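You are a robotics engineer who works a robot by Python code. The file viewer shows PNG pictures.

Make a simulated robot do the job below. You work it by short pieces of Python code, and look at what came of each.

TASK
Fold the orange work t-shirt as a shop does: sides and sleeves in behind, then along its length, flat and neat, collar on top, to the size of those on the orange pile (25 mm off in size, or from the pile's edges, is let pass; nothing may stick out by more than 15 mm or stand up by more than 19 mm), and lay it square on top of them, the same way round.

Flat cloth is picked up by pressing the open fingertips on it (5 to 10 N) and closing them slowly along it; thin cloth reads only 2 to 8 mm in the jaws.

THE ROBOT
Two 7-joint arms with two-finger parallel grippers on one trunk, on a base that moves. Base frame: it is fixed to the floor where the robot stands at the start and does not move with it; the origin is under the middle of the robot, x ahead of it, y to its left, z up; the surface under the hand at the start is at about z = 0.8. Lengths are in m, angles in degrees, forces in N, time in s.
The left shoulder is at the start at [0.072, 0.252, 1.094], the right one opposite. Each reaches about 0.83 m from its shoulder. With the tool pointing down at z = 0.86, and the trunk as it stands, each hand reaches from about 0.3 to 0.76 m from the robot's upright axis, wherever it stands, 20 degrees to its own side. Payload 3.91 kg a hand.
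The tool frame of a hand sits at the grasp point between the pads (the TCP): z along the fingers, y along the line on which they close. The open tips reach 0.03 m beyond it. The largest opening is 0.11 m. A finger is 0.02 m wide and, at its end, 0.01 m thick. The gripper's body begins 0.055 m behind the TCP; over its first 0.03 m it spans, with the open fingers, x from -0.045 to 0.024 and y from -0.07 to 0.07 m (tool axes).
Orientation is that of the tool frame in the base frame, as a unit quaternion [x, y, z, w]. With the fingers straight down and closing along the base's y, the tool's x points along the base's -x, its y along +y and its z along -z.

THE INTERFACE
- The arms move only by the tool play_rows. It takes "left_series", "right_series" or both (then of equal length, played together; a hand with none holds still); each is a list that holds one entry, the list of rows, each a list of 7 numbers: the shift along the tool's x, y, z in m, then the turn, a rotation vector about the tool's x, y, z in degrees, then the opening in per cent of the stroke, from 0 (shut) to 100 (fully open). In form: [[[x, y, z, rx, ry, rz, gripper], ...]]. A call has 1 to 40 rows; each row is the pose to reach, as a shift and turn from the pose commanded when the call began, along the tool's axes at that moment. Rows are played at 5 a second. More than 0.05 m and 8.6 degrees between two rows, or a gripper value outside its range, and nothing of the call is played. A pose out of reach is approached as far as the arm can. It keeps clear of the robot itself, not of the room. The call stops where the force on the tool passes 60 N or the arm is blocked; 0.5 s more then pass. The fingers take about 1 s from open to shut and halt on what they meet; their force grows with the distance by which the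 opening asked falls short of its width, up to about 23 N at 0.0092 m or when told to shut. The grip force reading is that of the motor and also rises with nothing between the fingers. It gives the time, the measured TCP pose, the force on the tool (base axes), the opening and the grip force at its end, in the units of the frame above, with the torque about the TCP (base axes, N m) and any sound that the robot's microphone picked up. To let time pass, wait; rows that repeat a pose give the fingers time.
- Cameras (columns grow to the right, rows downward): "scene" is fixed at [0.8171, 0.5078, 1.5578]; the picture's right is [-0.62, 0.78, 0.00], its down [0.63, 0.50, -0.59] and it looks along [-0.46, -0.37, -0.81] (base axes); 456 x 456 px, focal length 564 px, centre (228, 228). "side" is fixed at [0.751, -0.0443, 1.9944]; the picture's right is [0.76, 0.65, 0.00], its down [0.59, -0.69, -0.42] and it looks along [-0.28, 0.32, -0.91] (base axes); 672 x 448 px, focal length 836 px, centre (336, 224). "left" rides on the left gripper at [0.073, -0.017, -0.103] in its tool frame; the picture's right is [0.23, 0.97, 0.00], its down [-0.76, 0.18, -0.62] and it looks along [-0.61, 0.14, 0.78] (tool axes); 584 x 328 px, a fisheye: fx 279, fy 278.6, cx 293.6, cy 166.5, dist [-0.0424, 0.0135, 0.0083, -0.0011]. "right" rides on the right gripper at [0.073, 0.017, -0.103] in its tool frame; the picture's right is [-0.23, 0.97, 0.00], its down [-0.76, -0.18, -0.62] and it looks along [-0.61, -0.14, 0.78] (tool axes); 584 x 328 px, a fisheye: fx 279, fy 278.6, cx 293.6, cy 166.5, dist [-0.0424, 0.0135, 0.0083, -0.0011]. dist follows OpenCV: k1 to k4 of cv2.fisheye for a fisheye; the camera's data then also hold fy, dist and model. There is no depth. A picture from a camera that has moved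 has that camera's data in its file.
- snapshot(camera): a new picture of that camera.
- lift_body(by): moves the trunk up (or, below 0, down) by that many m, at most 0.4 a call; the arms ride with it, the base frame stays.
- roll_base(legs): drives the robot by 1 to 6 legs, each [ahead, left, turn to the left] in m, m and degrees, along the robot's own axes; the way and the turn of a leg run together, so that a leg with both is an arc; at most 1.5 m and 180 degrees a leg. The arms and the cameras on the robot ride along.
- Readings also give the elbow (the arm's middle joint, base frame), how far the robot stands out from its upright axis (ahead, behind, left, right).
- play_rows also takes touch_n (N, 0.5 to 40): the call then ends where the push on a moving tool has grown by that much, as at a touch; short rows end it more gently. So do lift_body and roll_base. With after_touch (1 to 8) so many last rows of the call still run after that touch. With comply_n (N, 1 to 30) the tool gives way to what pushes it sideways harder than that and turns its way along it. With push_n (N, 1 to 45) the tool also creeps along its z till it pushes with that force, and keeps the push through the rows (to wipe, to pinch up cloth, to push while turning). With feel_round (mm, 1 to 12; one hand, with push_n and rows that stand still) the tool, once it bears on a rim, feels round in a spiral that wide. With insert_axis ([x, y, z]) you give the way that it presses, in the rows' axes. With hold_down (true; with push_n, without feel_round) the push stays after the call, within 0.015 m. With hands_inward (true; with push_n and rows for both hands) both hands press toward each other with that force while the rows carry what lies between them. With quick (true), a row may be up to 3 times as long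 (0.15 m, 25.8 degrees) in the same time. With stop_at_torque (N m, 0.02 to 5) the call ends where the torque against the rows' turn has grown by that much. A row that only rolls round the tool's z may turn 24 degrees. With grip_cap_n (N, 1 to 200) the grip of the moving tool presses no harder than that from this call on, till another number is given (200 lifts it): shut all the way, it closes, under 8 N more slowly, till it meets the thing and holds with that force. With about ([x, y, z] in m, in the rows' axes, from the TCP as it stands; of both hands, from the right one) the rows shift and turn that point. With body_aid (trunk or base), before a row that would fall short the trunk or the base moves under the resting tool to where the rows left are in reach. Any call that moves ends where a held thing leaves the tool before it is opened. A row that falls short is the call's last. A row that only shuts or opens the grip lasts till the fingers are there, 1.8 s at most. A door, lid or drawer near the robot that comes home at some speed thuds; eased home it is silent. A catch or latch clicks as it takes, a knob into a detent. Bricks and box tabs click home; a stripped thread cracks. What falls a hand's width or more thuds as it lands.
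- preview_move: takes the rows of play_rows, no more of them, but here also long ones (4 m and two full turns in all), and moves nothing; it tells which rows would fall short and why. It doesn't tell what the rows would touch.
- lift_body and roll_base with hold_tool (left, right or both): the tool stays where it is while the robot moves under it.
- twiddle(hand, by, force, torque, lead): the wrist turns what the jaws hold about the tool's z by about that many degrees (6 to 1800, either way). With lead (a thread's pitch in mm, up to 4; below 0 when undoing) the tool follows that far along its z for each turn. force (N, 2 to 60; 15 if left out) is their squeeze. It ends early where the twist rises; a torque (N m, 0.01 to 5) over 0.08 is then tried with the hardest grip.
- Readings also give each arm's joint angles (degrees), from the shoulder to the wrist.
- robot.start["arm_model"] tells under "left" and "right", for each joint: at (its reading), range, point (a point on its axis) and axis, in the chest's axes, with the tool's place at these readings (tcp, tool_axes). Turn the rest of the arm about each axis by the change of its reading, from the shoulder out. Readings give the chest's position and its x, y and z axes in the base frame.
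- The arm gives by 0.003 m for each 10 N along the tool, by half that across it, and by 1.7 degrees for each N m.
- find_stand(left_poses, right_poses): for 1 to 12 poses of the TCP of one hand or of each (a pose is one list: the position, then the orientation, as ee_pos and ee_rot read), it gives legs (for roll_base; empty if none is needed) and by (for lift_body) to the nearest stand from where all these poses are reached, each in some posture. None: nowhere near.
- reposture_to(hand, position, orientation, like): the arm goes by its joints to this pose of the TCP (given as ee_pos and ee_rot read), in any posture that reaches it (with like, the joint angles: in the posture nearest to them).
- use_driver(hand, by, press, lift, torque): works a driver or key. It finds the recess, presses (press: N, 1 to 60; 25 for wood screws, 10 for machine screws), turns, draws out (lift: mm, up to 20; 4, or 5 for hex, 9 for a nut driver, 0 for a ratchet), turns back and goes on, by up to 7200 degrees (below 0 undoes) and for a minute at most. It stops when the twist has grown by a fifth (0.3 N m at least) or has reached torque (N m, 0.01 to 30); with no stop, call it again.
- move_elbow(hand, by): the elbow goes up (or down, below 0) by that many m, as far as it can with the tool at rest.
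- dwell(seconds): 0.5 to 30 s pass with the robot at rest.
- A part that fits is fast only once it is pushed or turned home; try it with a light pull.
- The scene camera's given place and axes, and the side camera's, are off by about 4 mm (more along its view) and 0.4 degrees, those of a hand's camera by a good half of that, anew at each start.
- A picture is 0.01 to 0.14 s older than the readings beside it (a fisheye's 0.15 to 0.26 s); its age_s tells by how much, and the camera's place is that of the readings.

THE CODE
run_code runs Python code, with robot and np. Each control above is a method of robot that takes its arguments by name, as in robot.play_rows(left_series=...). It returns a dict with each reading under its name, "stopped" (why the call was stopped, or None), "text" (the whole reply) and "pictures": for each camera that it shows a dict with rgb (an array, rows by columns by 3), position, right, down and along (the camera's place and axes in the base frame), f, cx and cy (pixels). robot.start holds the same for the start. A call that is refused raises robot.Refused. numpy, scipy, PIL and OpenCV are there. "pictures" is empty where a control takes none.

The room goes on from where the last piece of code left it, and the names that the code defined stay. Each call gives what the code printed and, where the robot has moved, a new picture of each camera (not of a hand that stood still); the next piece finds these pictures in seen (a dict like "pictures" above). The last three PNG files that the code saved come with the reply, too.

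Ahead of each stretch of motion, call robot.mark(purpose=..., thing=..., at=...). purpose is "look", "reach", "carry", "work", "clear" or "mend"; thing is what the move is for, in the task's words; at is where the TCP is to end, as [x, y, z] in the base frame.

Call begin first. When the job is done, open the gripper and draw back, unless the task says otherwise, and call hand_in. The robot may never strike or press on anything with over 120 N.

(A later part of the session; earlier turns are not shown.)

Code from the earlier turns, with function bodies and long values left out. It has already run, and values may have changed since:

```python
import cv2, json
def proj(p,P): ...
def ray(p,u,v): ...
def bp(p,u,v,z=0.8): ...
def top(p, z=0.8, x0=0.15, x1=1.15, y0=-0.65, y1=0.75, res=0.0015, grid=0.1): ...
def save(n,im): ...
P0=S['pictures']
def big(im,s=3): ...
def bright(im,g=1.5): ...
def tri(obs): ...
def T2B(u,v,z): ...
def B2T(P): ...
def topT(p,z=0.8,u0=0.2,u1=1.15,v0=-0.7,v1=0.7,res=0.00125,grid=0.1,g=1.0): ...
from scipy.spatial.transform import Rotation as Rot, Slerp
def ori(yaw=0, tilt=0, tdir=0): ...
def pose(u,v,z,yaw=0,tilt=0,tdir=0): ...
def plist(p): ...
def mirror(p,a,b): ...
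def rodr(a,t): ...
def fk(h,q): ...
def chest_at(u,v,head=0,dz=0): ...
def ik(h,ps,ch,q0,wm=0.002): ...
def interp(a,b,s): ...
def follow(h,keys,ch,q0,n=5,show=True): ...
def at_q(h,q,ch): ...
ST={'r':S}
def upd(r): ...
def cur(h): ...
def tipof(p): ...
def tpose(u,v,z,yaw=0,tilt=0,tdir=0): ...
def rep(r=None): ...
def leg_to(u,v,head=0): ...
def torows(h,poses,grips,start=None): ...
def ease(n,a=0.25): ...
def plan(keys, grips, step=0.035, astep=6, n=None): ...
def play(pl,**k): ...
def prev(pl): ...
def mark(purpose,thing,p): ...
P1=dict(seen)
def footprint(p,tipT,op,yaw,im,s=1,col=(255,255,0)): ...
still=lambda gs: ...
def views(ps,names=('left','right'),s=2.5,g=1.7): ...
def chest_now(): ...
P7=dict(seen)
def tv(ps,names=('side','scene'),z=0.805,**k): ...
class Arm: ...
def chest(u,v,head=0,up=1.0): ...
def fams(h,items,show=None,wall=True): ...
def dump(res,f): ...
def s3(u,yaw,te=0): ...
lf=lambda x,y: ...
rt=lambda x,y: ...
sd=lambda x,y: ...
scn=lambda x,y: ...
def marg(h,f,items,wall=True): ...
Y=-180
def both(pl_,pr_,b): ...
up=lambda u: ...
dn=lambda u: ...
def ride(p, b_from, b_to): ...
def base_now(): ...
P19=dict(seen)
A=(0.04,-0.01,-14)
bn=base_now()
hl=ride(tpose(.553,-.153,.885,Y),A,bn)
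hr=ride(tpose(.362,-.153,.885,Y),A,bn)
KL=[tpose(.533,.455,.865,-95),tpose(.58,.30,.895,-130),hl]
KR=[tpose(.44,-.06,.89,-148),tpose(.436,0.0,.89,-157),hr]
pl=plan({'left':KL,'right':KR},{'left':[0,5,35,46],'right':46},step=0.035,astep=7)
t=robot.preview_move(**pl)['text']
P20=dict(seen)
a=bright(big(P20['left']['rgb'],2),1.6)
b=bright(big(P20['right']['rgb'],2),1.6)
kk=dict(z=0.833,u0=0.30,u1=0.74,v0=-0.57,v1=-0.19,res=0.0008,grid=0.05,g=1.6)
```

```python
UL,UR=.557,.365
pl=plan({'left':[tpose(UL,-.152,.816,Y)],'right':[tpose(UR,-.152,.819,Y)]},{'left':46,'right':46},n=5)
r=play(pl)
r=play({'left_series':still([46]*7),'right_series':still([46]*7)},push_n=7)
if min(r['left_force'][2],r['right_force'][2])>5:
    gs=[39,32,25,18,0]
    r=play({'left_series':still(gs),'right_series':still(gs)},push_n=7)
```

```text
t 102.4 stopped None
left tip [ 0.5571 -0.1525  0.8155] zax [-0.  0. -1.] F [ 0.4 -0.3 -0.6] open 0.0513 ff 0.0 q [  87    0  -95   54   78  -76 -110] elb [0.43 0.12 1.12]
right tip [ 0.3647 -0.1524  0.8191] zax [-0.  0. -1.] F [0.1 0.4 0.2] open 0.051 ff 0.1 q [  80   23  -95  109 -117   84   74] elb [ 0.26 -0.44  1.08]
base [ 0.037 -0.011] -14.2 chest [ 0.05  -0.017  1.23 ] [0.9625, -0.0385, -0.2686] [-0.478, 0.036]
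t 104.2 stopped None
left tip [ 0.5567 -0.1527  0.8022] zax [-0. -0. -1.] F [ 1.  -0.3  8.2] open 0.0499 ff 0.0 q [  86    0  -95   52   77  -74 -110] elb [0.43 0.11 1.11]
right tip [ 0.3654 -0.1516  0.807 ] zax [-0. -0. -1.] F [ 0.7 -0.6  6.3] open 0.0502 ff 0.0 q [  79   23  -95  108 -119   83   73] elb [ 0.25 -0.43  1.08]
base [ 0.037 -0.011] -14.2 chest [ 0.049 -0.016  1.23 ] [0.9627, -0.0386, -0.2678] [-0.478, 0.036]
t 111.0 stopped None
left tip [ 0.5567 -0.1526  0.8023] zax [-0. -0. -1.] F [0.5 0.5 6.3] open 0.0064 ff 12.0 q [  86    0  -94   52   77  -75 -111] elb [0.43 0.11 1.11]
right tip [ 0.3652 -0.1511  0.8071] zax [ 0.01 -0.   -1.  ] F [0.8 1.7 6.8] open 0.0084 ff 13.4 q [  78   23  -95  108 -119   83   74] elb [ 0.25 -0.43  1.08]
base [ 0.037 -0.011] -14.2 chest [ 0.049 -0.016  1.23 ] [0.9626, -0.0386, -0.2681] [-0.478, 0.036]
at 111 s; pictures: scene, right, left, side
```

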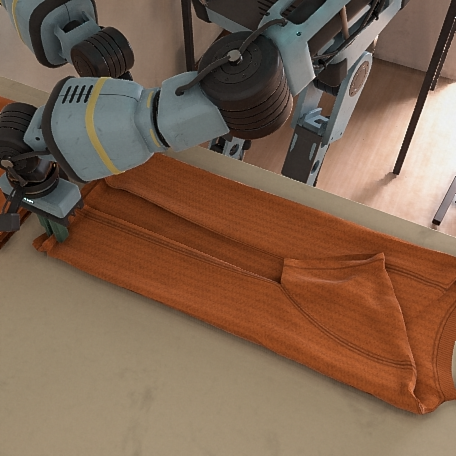

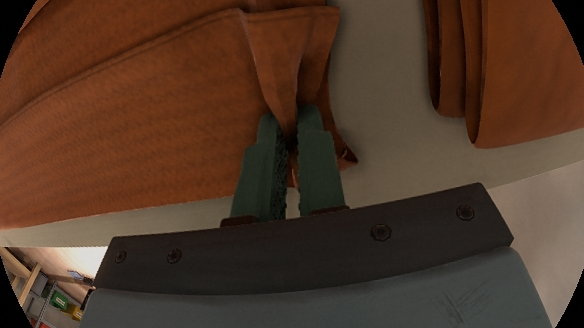

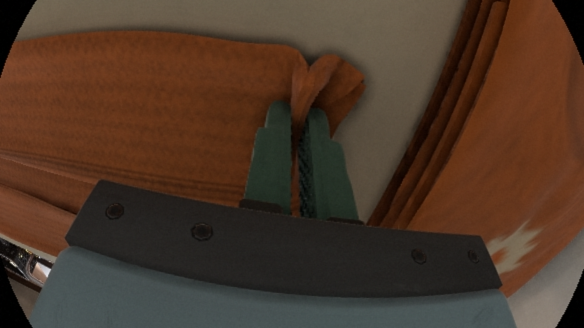

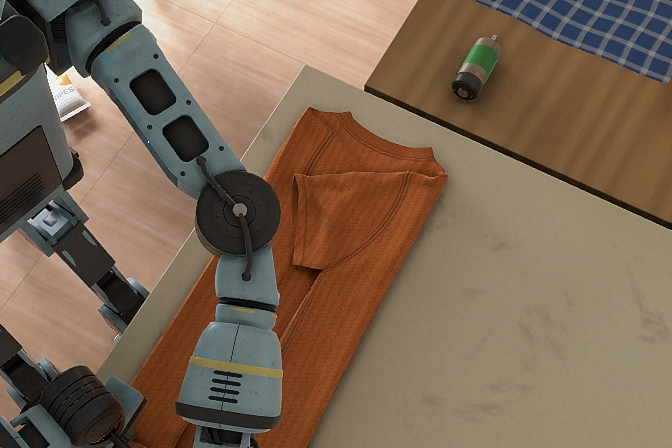

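```python
P21=dict(seen)
tv(P21,names=('side',),u0=0.24,u1=0.72,z=0.807)
mark('work','orange work t-shirt',tpose(UL,.37,.83,Y))
f=lambda u,dz:[tpose(u,-.148,.822+dz,Y),tpose(u,-.095,.885+dz,Y),tpose(u,.04,1.005+dz,Y)]
pl=plan({'left':f(UL,0),'right':f(UR,.005)},{'left':0,'right':0},step=0.02)
t=robot.preview_move(**pl)['text']; print(t,len(pl['left_series'][0]))
if 'every row' in t: r=play(pl)
```

```text
every row is in reach 17
t 114.9 stopped None
left tip [0.5573 0.0401 1.0019] zax [ 0. -0. -1.] F [ 0.1 -0.5 -0.6] open 0.0064 ff 12.1 q [ 102   38  -86   99   88  -93 -105] elb [0.45 0.33 1.21]
right tip [0.3654 0.0382 1.0071] zax [-0.01  0.   -1.  ] F [0.3 0.1 0. ] open 0.0081 ff 13.3 q [ 99  -9 -84  96 -96  98  90] elb [ 0.34 -0.27  1.19]
base [ 0.037 -0.011] -14.2 chest [ 0.05  -0.016  1.229] [0.9621, -0.0386, -0.2699] [-0.478, 0.036]
at 115 s; pictures: scene, right, left, side, t_side.png
```

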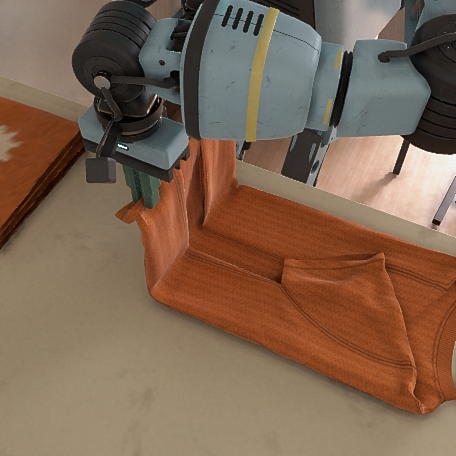

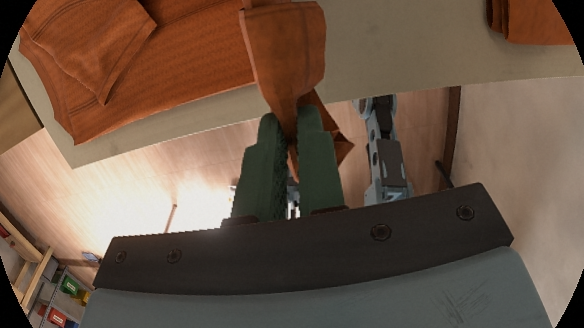

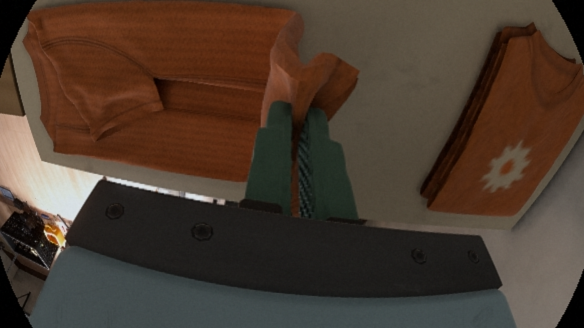

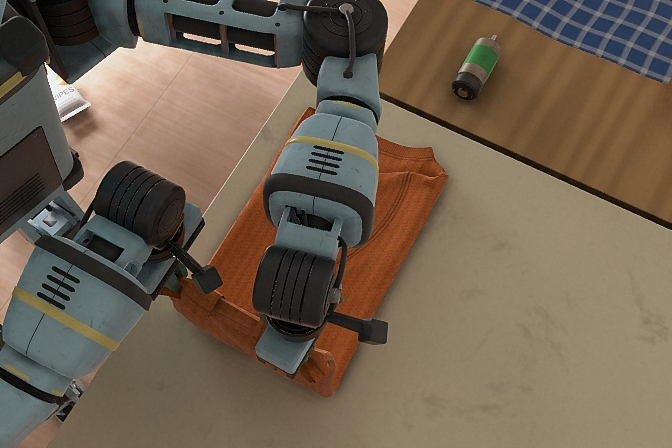

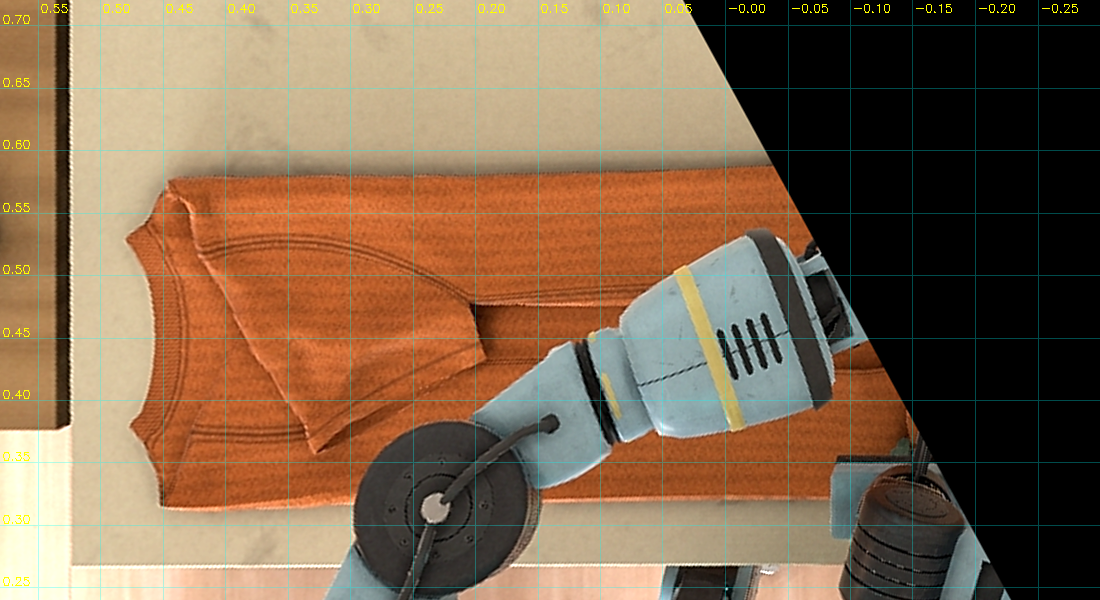

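```python
P22=dict(seen)
print('collar tips/corners by left cam',[np.round(B2T(bp(P19['left'],*px,0.804)),3) for px in [(318,36),(73,25),(385,133),(11,82)]])
dn=lambda u:[tpose(u,.175,1.005,Y),tpose(u,.28,.91,Y,10,-90),tpose(u,.372,.835,Y,20,-90),tpose(u,.47,.825,Y),tpose(u,.41,.81,Y)]
for b in [(u,v,h,1) for u in (0.03,0.06) for v in (0.30,0.33,0.36) for h in (0,-5,-10)]:
    print('B',b,both(dn(UL),dn(UR),b))
```

```text
collar tips/corners by left cam [array([0.533, 0.509, 0.804]), array([0.38 , 0.501, 0.804]), array([0.591, 0.461, 0.804]), array([0.294, 0.456, 0.804])]
B (0.03, 0.3, 0, 1) ([5, 32, 40, 44, 42], [14, 31, 11, 7, 18])
B (0.03, 0.3, -5, 1) ([14, 39, 45, 44, 45], [18, 27, 6, 2, 13])
B (0.03, 0.3, -10, 1) ([23, 44, 48, 43, 44], [23, 23, 1, -2, 8])
B (0.03, 0.33, 0, 1) ([-6, 27, 43, 43, 38], [12, 29, 15, 13, 23])
B (0.03, 0.33, -5, 1) ([7, 34, 47, 43, 43], [16, 31, 11, 8, 19])
B (0.03, 0.33, -10, 1) ([16, 42, 51, 44, 43], [21, 27, 7, 3, 14])
B (0.03, 0.36, 0, 1) ([-99, 21, 40, 42, 34], [10, 25, 19, 18, 28])
B (0.03, 0.36, -5, 1) ([-4, 29, 47, 43, 41], [15, 29, 16, 13, 24])
B (0.03, 0.36, -10, 1) ([9, 37, 53, 43, 44], [19, 31, 12, 8, 19])
B (0.06, 0.3, 0, 1) ([9, 35, 47, 43, 42], [8, 29, 11, 8, 18])
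B (0.06, 0.3, -5, 1) ([17, 42, 50, 43, 44], [12, 27, 7, 3, 14])
B (0.06, 0.3, -10, 1) ([25, 44, 46, 42, 43], [17, 23, 3, -1, 9])
B (0.06, 0.33, 0, 1) ([2, 30, 47, 42, 41], [6, 24, 15, 13, 24])
B (0.06, 0.33, -5, 1) ([11, 37, 53, 42, 42], [10, 28, 11, 9, 19])
B (0.06, 0.33, -10, 1) ([19, 43, 48, 44, 43], [15, 27, 7, 4, 15])
B (0.06, 0.36, 0, 1) ([-7, 24, 43, 42, 37], [4, 20, 19, 18, 28])
B (0.06, 0.36, -5, 1) ([3, 32, 50, 43, 43], [9, 24, 16, 14, 24])
B (0.06, 0.36, -10, 1) ([12, 39, 50, 42, 43], [13, 28, 12, 9, 20])
at 115 s; pictures: none, as the robot has not moved
```

```python
bn=base_now()
r=upd(robot.roll_base(legs=[leg_to(bn[0],bn[1]+0.135,bn[2])])); rep(r)
B=(0.045,0.335,-6)
r=upd(robot.roll_base(legs=[leg_to(*B)],hold_tool='both')); rep(r)
```

```text
t 117.5 stopped None
left tip [0.5563 0.173  1.0017] zax [ 0. -0. -1.] F [ 0.2 -0.  -0.6] open 0.0064 ff 11.7 q [ 102   38  -86   99   87  -93 -105] elb [0.45 0.46 1.21]
right tip [0.3639 0.1712 1.0071] zax [-0.01  0.   -1.  ] F [ 0.4  0.3 -0.2] open 0.0081 ff 12.7 q [ 99  -9 -84  96 -96  98  90] elb [ 0.34 -0.13  1.19]
base [0.036 0.111] -14.7 chest [0.05  0.115 1.229] [0.9623, -0.0372, -0.2695] [-0.478, 0.036]
t 123.4 stopped None
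left tip [0.5571 0.1761 1.0015] zax [ 0. -0. -1.] F [-0.  -0.5 -0.4] open 0.0064 ff 11.3 q [ 104  -16  -86   44   85  -92 -114] elb [0.4  0.44 1.21]
right tip [0.3645 0.1727 1.007 ] zax [-0.  0. -1.] F [ 0.5  0.5 -0.2] open 0.0081 ff 12.7 q [ 96  40 -78 130 -92  99  84] elb [ 0.3  -0.13  1.18]
base [0.043 0.337] -5.3 chest [0.058 0.341 1.229] [0.9555, 0.1148, -0.2718] [-0.477, 0.037]
at 123 s; pictures: scene, right, left, side
```

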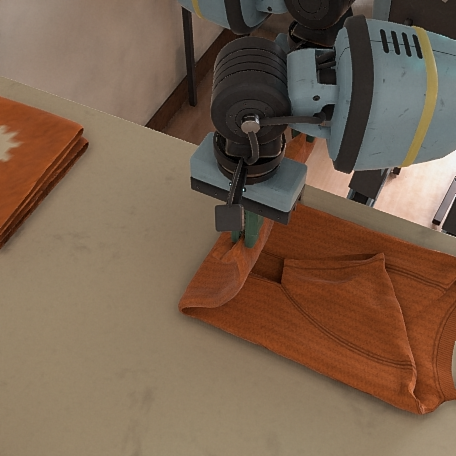

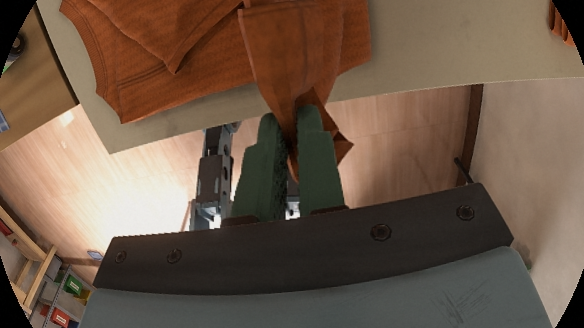

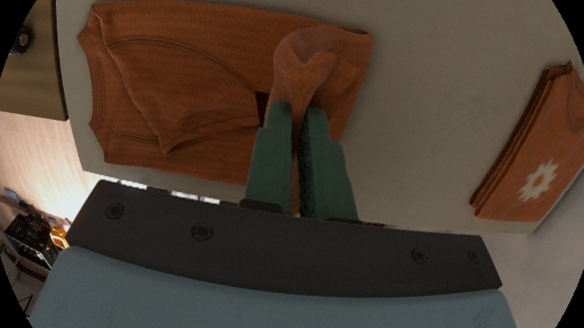

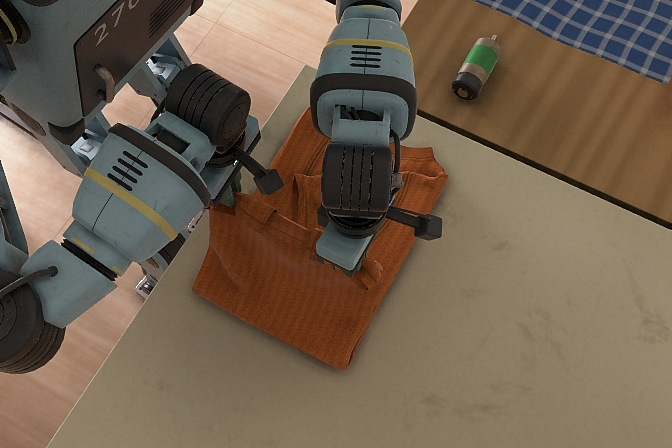

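```python
P23=dict(seen)
print([np.round(B2T(bp(P23['side'],*px,0.808)),3) for px in [(193,289),(347,369)]])
f=lambda u,dz:[tpose(u-.005,.27,.922+dz,Y,10,-90),tpose(u-.010,.362,.836+dz,Y,20,-90)]
pl=plan({'left':f(UL,0),'right':f(UR,.004)},{'left':0,'right':0},step=0.02)
t=robot.preview_move(**pl)['text']; print(t,len(pl['left_series'][0]))
if 'every row' in t: r=play(pl)
```

```text
[array([0.322, 0.084, 0.808]), array([0.585, 0.087, 0.808])]
every row is in reach 16
t 127.0 stopped None
left tip [0.5465 0.3622 0.8367] zax [ 0.   -0.34 -0.94] F [ 0.4 -0.5 -0.3] open 0.0064 ff 11.4 q [  82   29  -86   87   78  -64 -118] elb [0.39 0.7  1.1 ]
right tip [0.3545 0.3615 0.8398] zax [ 0.   -0.34 -0.94] F [ 0.2 -0.   0.3] open 0.0081 ff 12.7 q [  86   -8 -103   91 -107  100   97] elb [0.36 0.13 1.11]
base [0.043 0.337] -5.3 chest [0.058 0.34  1.229] [0.9554, 0.1148, -0.2722] [-0.477, 0.037]
at 127 s; pictures: scene, right, left, side
```

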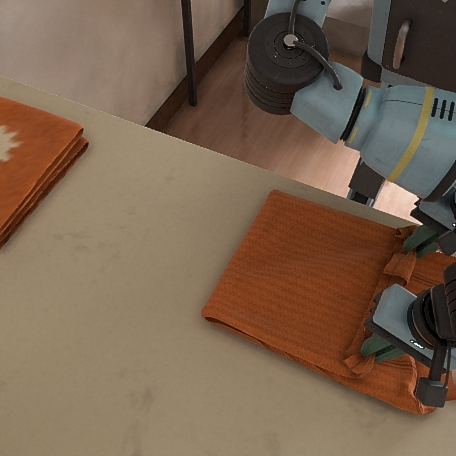

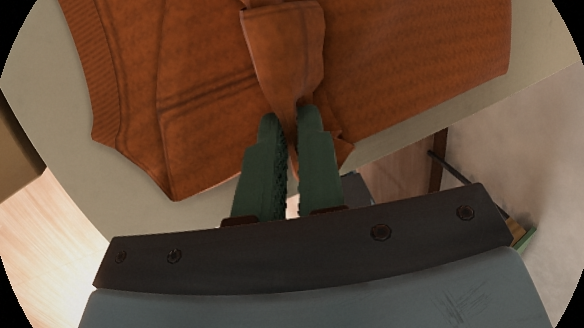

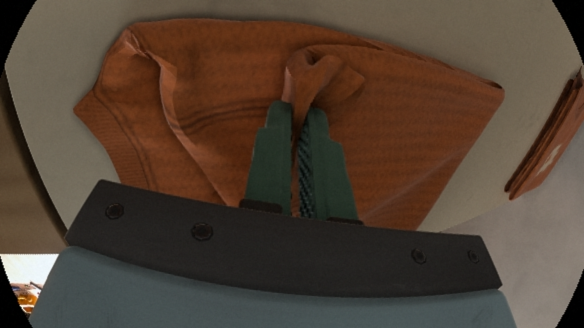

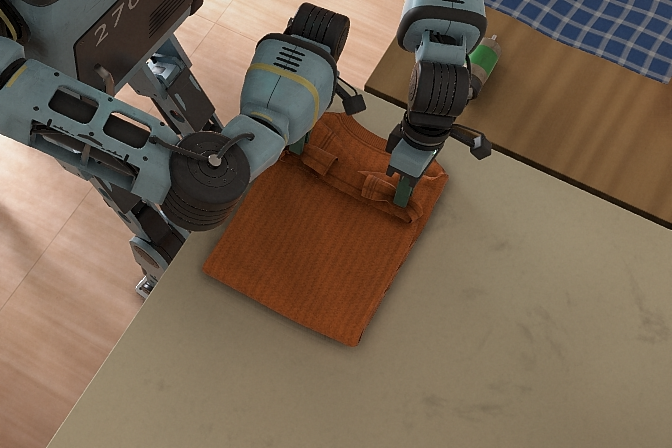

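```python
P24=dict(seen)
kk=dict(z=0.812,u0=0.26,u1=0.66,v0=0.06,v1=0.54,res=0.0007,grid=0.05,g=1.5)
save('a.png',np.vstack([np.hstack([topT(P24[k],**kk) for k in ('side','scene')]),np.hstack([topT(P24[k],**kk) for k in ('left','right')])]))
for n,o in {'fold far':[(P24['side'],357,346),(P24['scene'],202,315)],'fold near':[(P24['side'],203,269),(P24['scene'],273,190)],'fold far L':[(P24['side'],357,346),(P24['scene'],202,315),(P24['left'],504,92)]}.items():
    X,e=tri(o); print(n,np.round(B2T(X),3),e)
```

```text
fold far [0.582 0.121 0.821] [array([-0.4, -0.8]), array([-0.7,  0.5])]
fold near [0.319 0.118 0.818] [array([-0.7, -1.9]), array([-1.5,  1. ])]
fold far L [0.587 0.121 0.824] [array([2.7, 0.1]), array([-2.3,  2.2]), array([-2.1,  6.4])]
at 127 s; pictures: a.png
```

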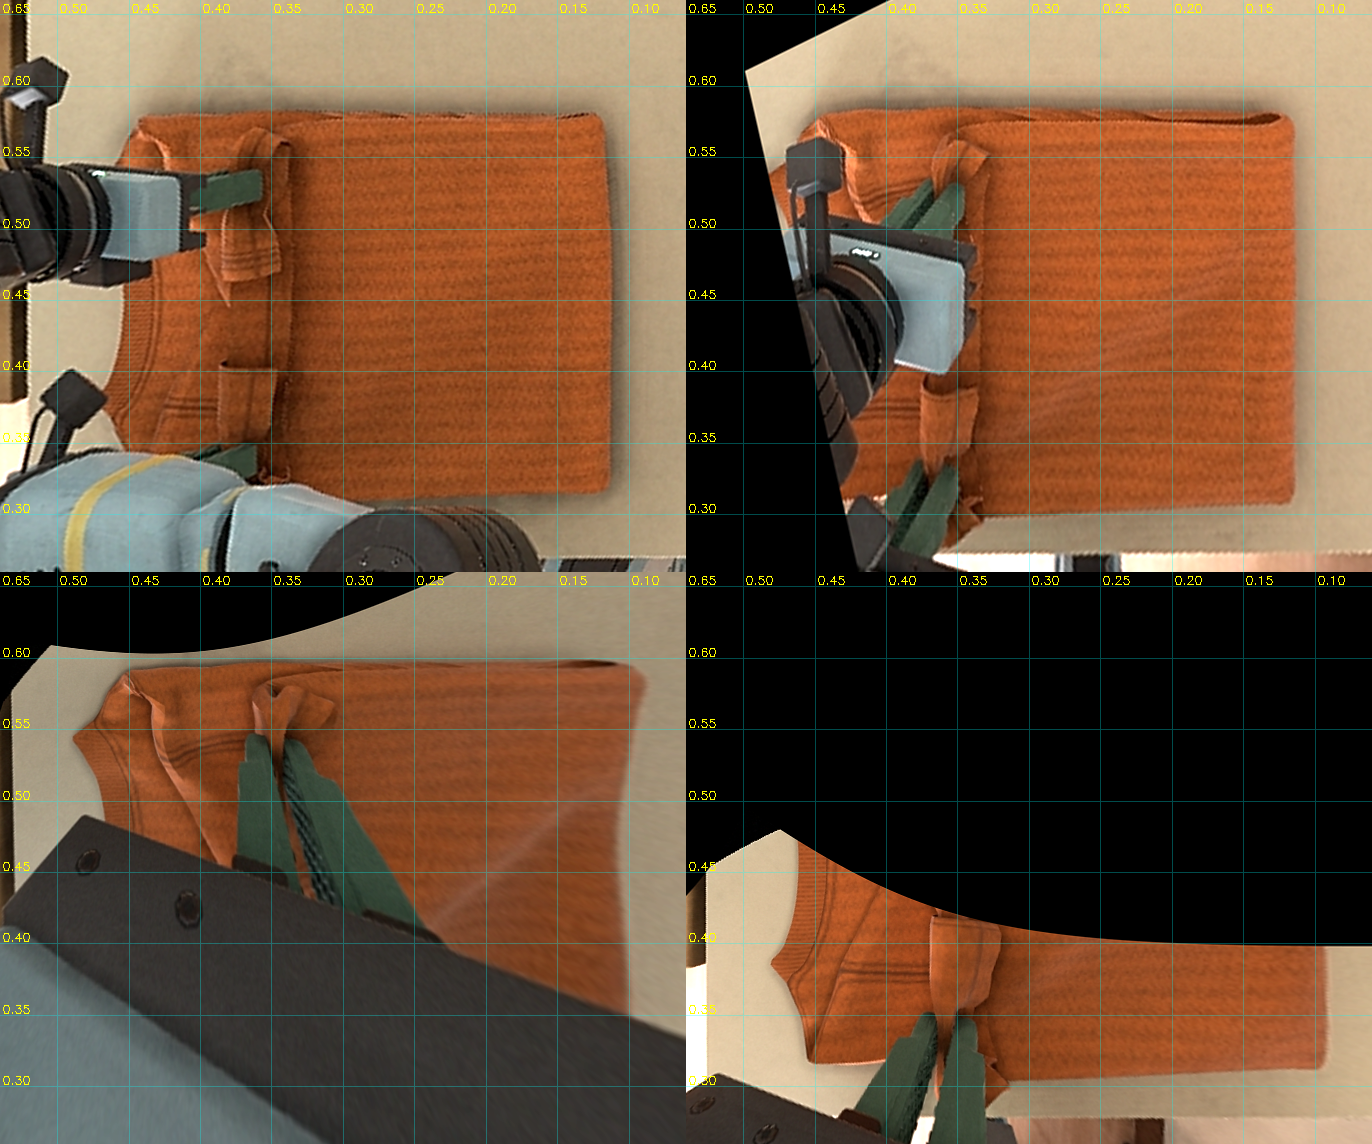

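```python
UL2,UR2=UL-.004,UR-.004
f=lambda u,dz:[tpose(u,.379,.834+dz,Y,20,-90)]
r=play(plan({'left':f(UL2,0),'right':f(UR2,.004)},{'left':0,'right':0},n=3))
f=lambda u,dz:[tpose(u,.379,.845+dz,Y,15,-90),tpose(u,.368,.852+dz,Y,0,-90)]
pl=plan({'left':f(UL2,0),'right':f(UR2,.004)},{'left':0,'right':0},n=6)
for h in ['left','right']:
    for i,g in enumerate([20,40,58,70,72,72]): pl[h+'_series'][0][i][6]=g
r=play(pl)
```

```text
t 129.6 stopped None
left tip [0.5532 0.3792 0.8336] zax [ 0.   -0.35 -0.94] F [-0.2 -0.7 -0.3] open 0.0064 ff 11.9 q [  81   31  -85   87   80  -63 -121] elb [0.39 0.71 1.1 ]
right tip [0.3611 0.3791 0.8374] zax [ 0.   -0.34 -0.94] F [0.2 0.1 0.5] open 0.0081 ff 13.1 q [  86  -11 -103   86 -107  100   95] elb [0.36 0.15 1.11]
base [0.043 0.337] -5.3 chest [0.058 0.341 1.228] [0.9554, 0.1148, -0.2723] [-0.477, 0.037]
t 131.7 stopped None
left tip [0.5534 0.3677 0.8522] zax [-0.  0. -1.] F [ 0.  -0.4 -0.4] open 0.0798 ff 0.1 q [  90   19  -93   81   76  -80 -111] elb [0.42 0.64 1.13]
right tip [0.3615 0.368  0.8567] zax [-0. -0. -1.] F [0.4 0.6 0.1] open 0.08 ff 0.1 q [  85    5  -97  104 -112   87   95] elb [0.36 0.06 1.1 ]
base [0.043 0.337] -5.3 chest [0.058 0.34  1.229] [0.9555, 0.1149, -0.2715] [-0.477, 0.037]
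at 132 s; pictures: scene, right, left, side
```

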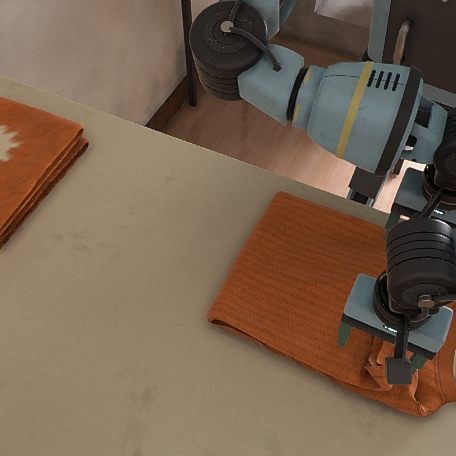

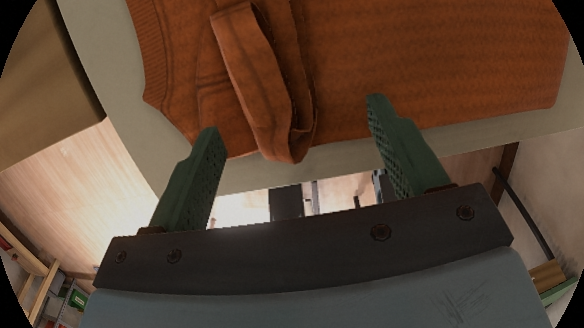

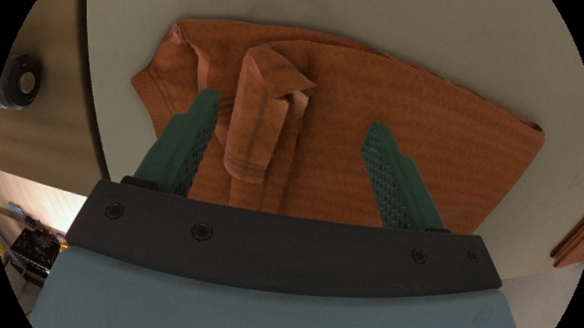

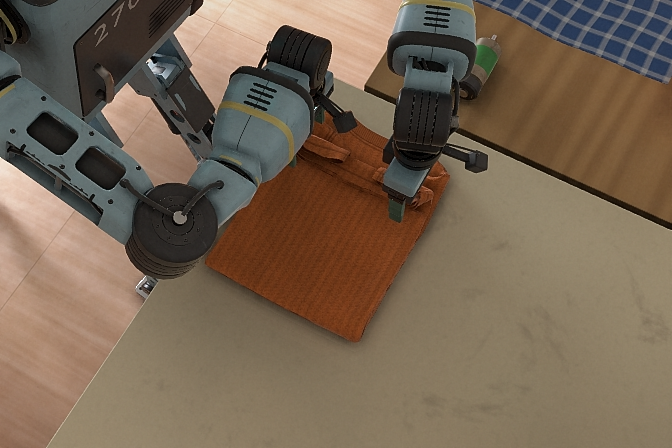

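```python
P25=dict(seen)
save('a.png',np.hstack([bright(big(P25['left']['rgb'][0:220,120:350],3.5),1.9),bright(big(P25['right']['rgb'][0:220,130:360],3.5),1.9)]))
def gray(im): return cv2.cvtColor(im,cv2.COLOR_RGB2GRAY).astype(np.float32)
def sweep(pa,pb,u,v,half=0.025,zs=np.arange(0.80,0.85,0.001),res=0.001,s1=1.0,s2=5):
    out=[]
    for z in zs:
        a,b=[gray(topT(p,z=z,u0=u-half,u1=u+half,v0=v-half,v1=v+half,res=res,grid=0)) for p in (pa,pb)]
        a,b=[cv2.GaussianBlur(x,(0,0),s1)-cv2.GaussianBlur(x,(0,0),s2) for x in (a,b)]
        out.append(float((a*b).sum()/np.sqrt((a*a).sum()*(b*b).sum()+1e-9)))
    i=int(np.argmax(out)); return round(zs[i],3),round(out[i],2)
for u,v in [(.42,.30),(.47,.27),(.53,.24),(.45,.2),(.40,.25),(.5,.17)]:
    print(u,v,'side/scene',sweep(P25['side'],P25['scene'],u,v),'P24',sweep(P24['side'],P24['scene'],u,v))
```

```text
0.42 0.3 side/scene (np.float64(0.83), 0.15) P24 (np.float64(0.829), 0.45)
0.47 0.27 side/scene (np.float64(0.824), 0.56) P24 (np.float64(0.82), 0.48)
0.53 0.24 side/scene (np.float64(0.82), 0.87) P24 (np.float64(0.82), 0.84)
0.45 0.2 side/scene (np.float64(0.822), 0.56) P24 (np.float64(0.847), 0.39)
0.4 0.25 side/scene (np.float64(0.822), 0.51) P24 (np.float64(0.846), 0.43)
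0.5 0.17 side/scene (np.float64(0.823), 0.75) P24 (np.float64(0.826), 0.69)
at 132 s; pictures: a.png
```

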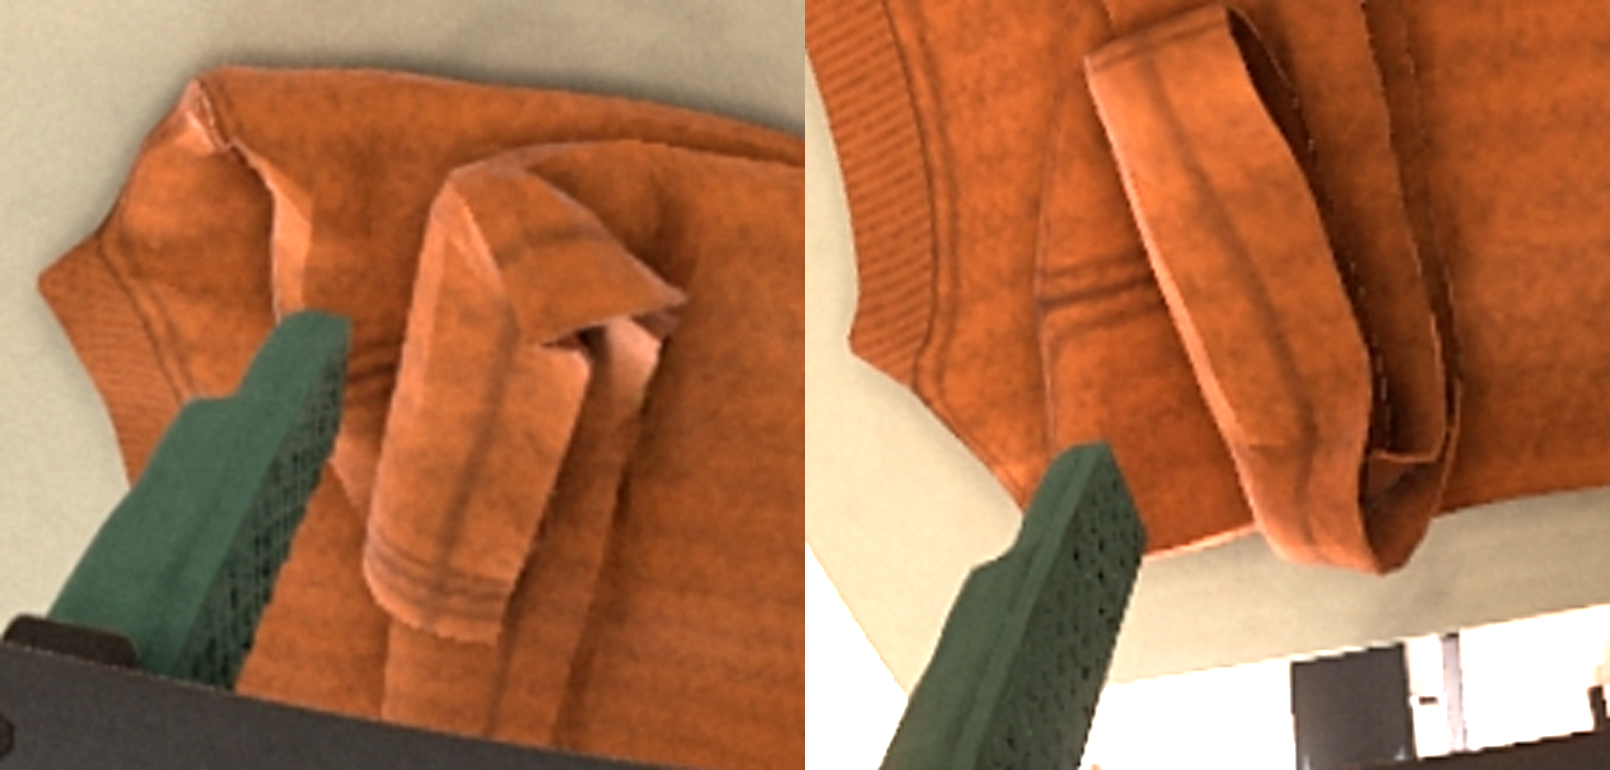

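```python
for u,v in [(.5,.3),(.55,.2),(.45,.15),(.6,.27)]: print('flat',u,v,sweep(P0['side'],P0['scene'],u,v,zs=np.arange(0.79,0.82,0.001)))
for u,v in [(.65,.2),(.7,.1),(.4,-.02),(.5,.0)]: print('table',u,v,sweep(P25['side'],P25['scene'],u,v,half=0.04,zs=np.arange(0.785,0.82,0.001),s1=2,s2=10))
for u,v in [(.36,.29),(.36,.26),(.55,.29),(.55,.26)]: print('packet',u,v,sweep(P24['side'],P24['scene'],u,v,half=0.02,zs=np.arange(0.805,0.84,0.001)))
for u,v in [(.36,.3),(.55,.3),(.45,.3),(.36,.0),(.55,.0)]: print('strip',u,v,sweep(P19['side'],P19['scene'],u,v,half=0.02,zs=np.arange(0.795,0.84,0.001)))
```

```text
flat 0.5 0.3 (np.float64(0.8), 0.72)
flat 0.55 0.2 (np.float64(0.801), 0.91)
flat 0.45 0.15 (np.float64(0.803), 0.85)
flat 0.6 0.27 (np.float64(0.799), 0.98)
table 0.65 0.2 (np.float64(0.795), 0.49)
table 0.7 0.1 (np.float64(0.799), 0.84)
table 0.4 -0.02 (np.float64(0.801), 0.65)
table 0.5 0.0 (np.float64(0.8), 0.59)
packet 0.36 0.29 (np.float64(0.824), 0.45)
packet 0.36 0.26 (np.float64(0.824), 0.37)
packet 0.55 0.29 (np.float64(0.823), 0.7)
packet 0.55 0.26 (np.float64(0.823), 0.7)
strip 0.36 0.3 (np.float64(0.815), 0.58)
strip 0.55 0.3 (np.float64(0.817), 0.73)
strip 0.45 0.3 (np.float64(0.82), 0.69)
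strip 0.36 0.0 (np.float64(0.807), 0.09)
strip 0.55 0.0 (np.float64(0.809), 0.72)
at 132 s; pictures: none, as the robot has not moved
```

```python
mark('work','orange work t-shirt',tpose(UL2,.485,.834,Y,12,90))
f=lambda u,dz:[tpose(u,.370,.8355+dz,Y,12,90),tpose(u,.41,.8355+dz,Y,12,90),tpose(u,.487,.834+dz,Y,12,90)]
pl=plan({'left':f(UL2-.003,0),'right':f(UR2-.004,.0045)},{'left':72,'right':72},step=0.01,astep=4)
t=robot.preview_move(**pl)['text']; print(t,len(pl['left_series'][0]))
if 'every row' in t: r=play(pl)
```

```text
every row is in reach 18
t 135.7 stopped None
left tip [0.5501 0.4862 0.8336] zax [ 0.    0.21 -0.98] F [-0.1 -0.1 -0.4] open 0.0798 ff 0.1 q [  91   29  -99   87   72  -85 -113] elb [0.41 0.7  1.14]
right tip [0.357  0.4872 0.8389] zax [-0.    0.21 -0.98] F [0.1 0.5 0.2] open 0.08 ff 0.0 q [  79   -8  -95   90 -117   76   94] elb [0.35 0.13 1.08]
base [0.043 0.337] -5.3 chest [0.058 0.34  1.228] [0.9549, 0.1148, -0.2737] [-0.477, 0.037]
at 136 s; pictures: scene, right, left, side
```

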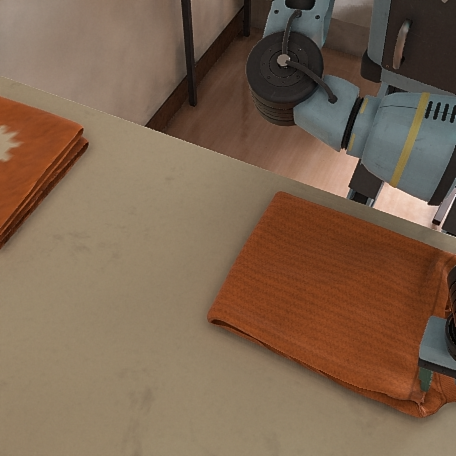

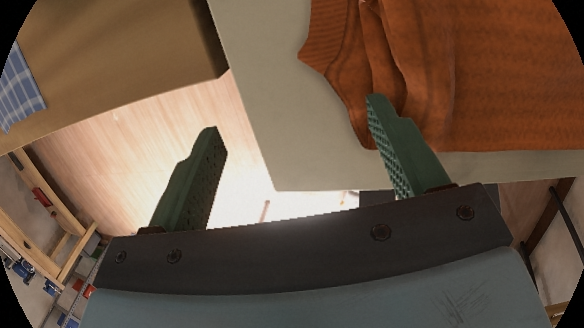

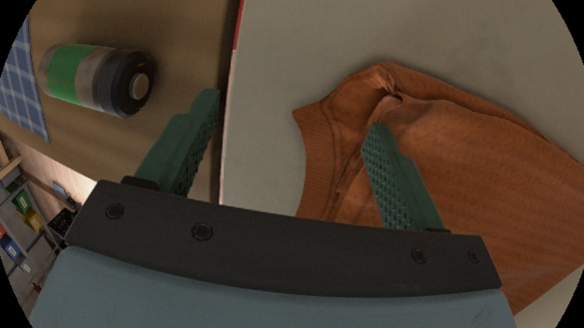

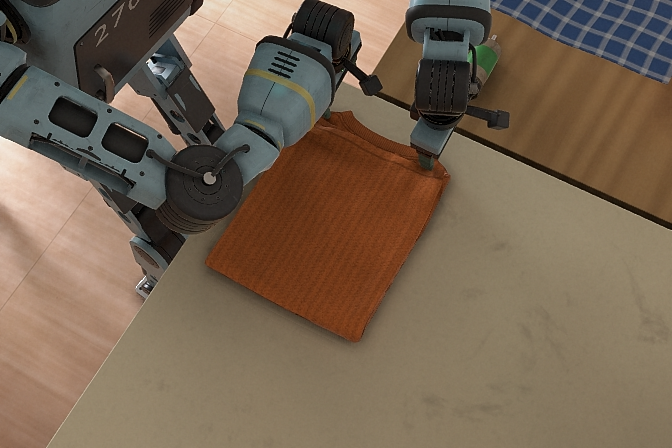

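```python
P26=dict(seen)
save('a.png',np.hstack([bright(big(P26['left']['rgb'][40:240,270:470],4),1.9),bright(big(P26['right']['rgb'][0:200,280:480],4),1.9)]))
save('b.png',np.hstack([bright(big(P26['side']['rgb'][95:215,305:465],5),1.5),bright(big(P26['scene']['rgb'][240:440,356:456],3),1.5)]))
kk=dict(z=0.818,u0=0.26,u1=0.66,v0=0.06,v1=0.54,res=0.0007,grid=0.05,g=1.6)
save('c.png',np.vstack([np.hstack([topT(P26[k],**kk) for k in ('side','scene')]),np.hstack([topT(P26[k],**kk) for k in ('left','right')])]))
```

```text
at 136 s; pictures: a.png, b.png, c.png
```

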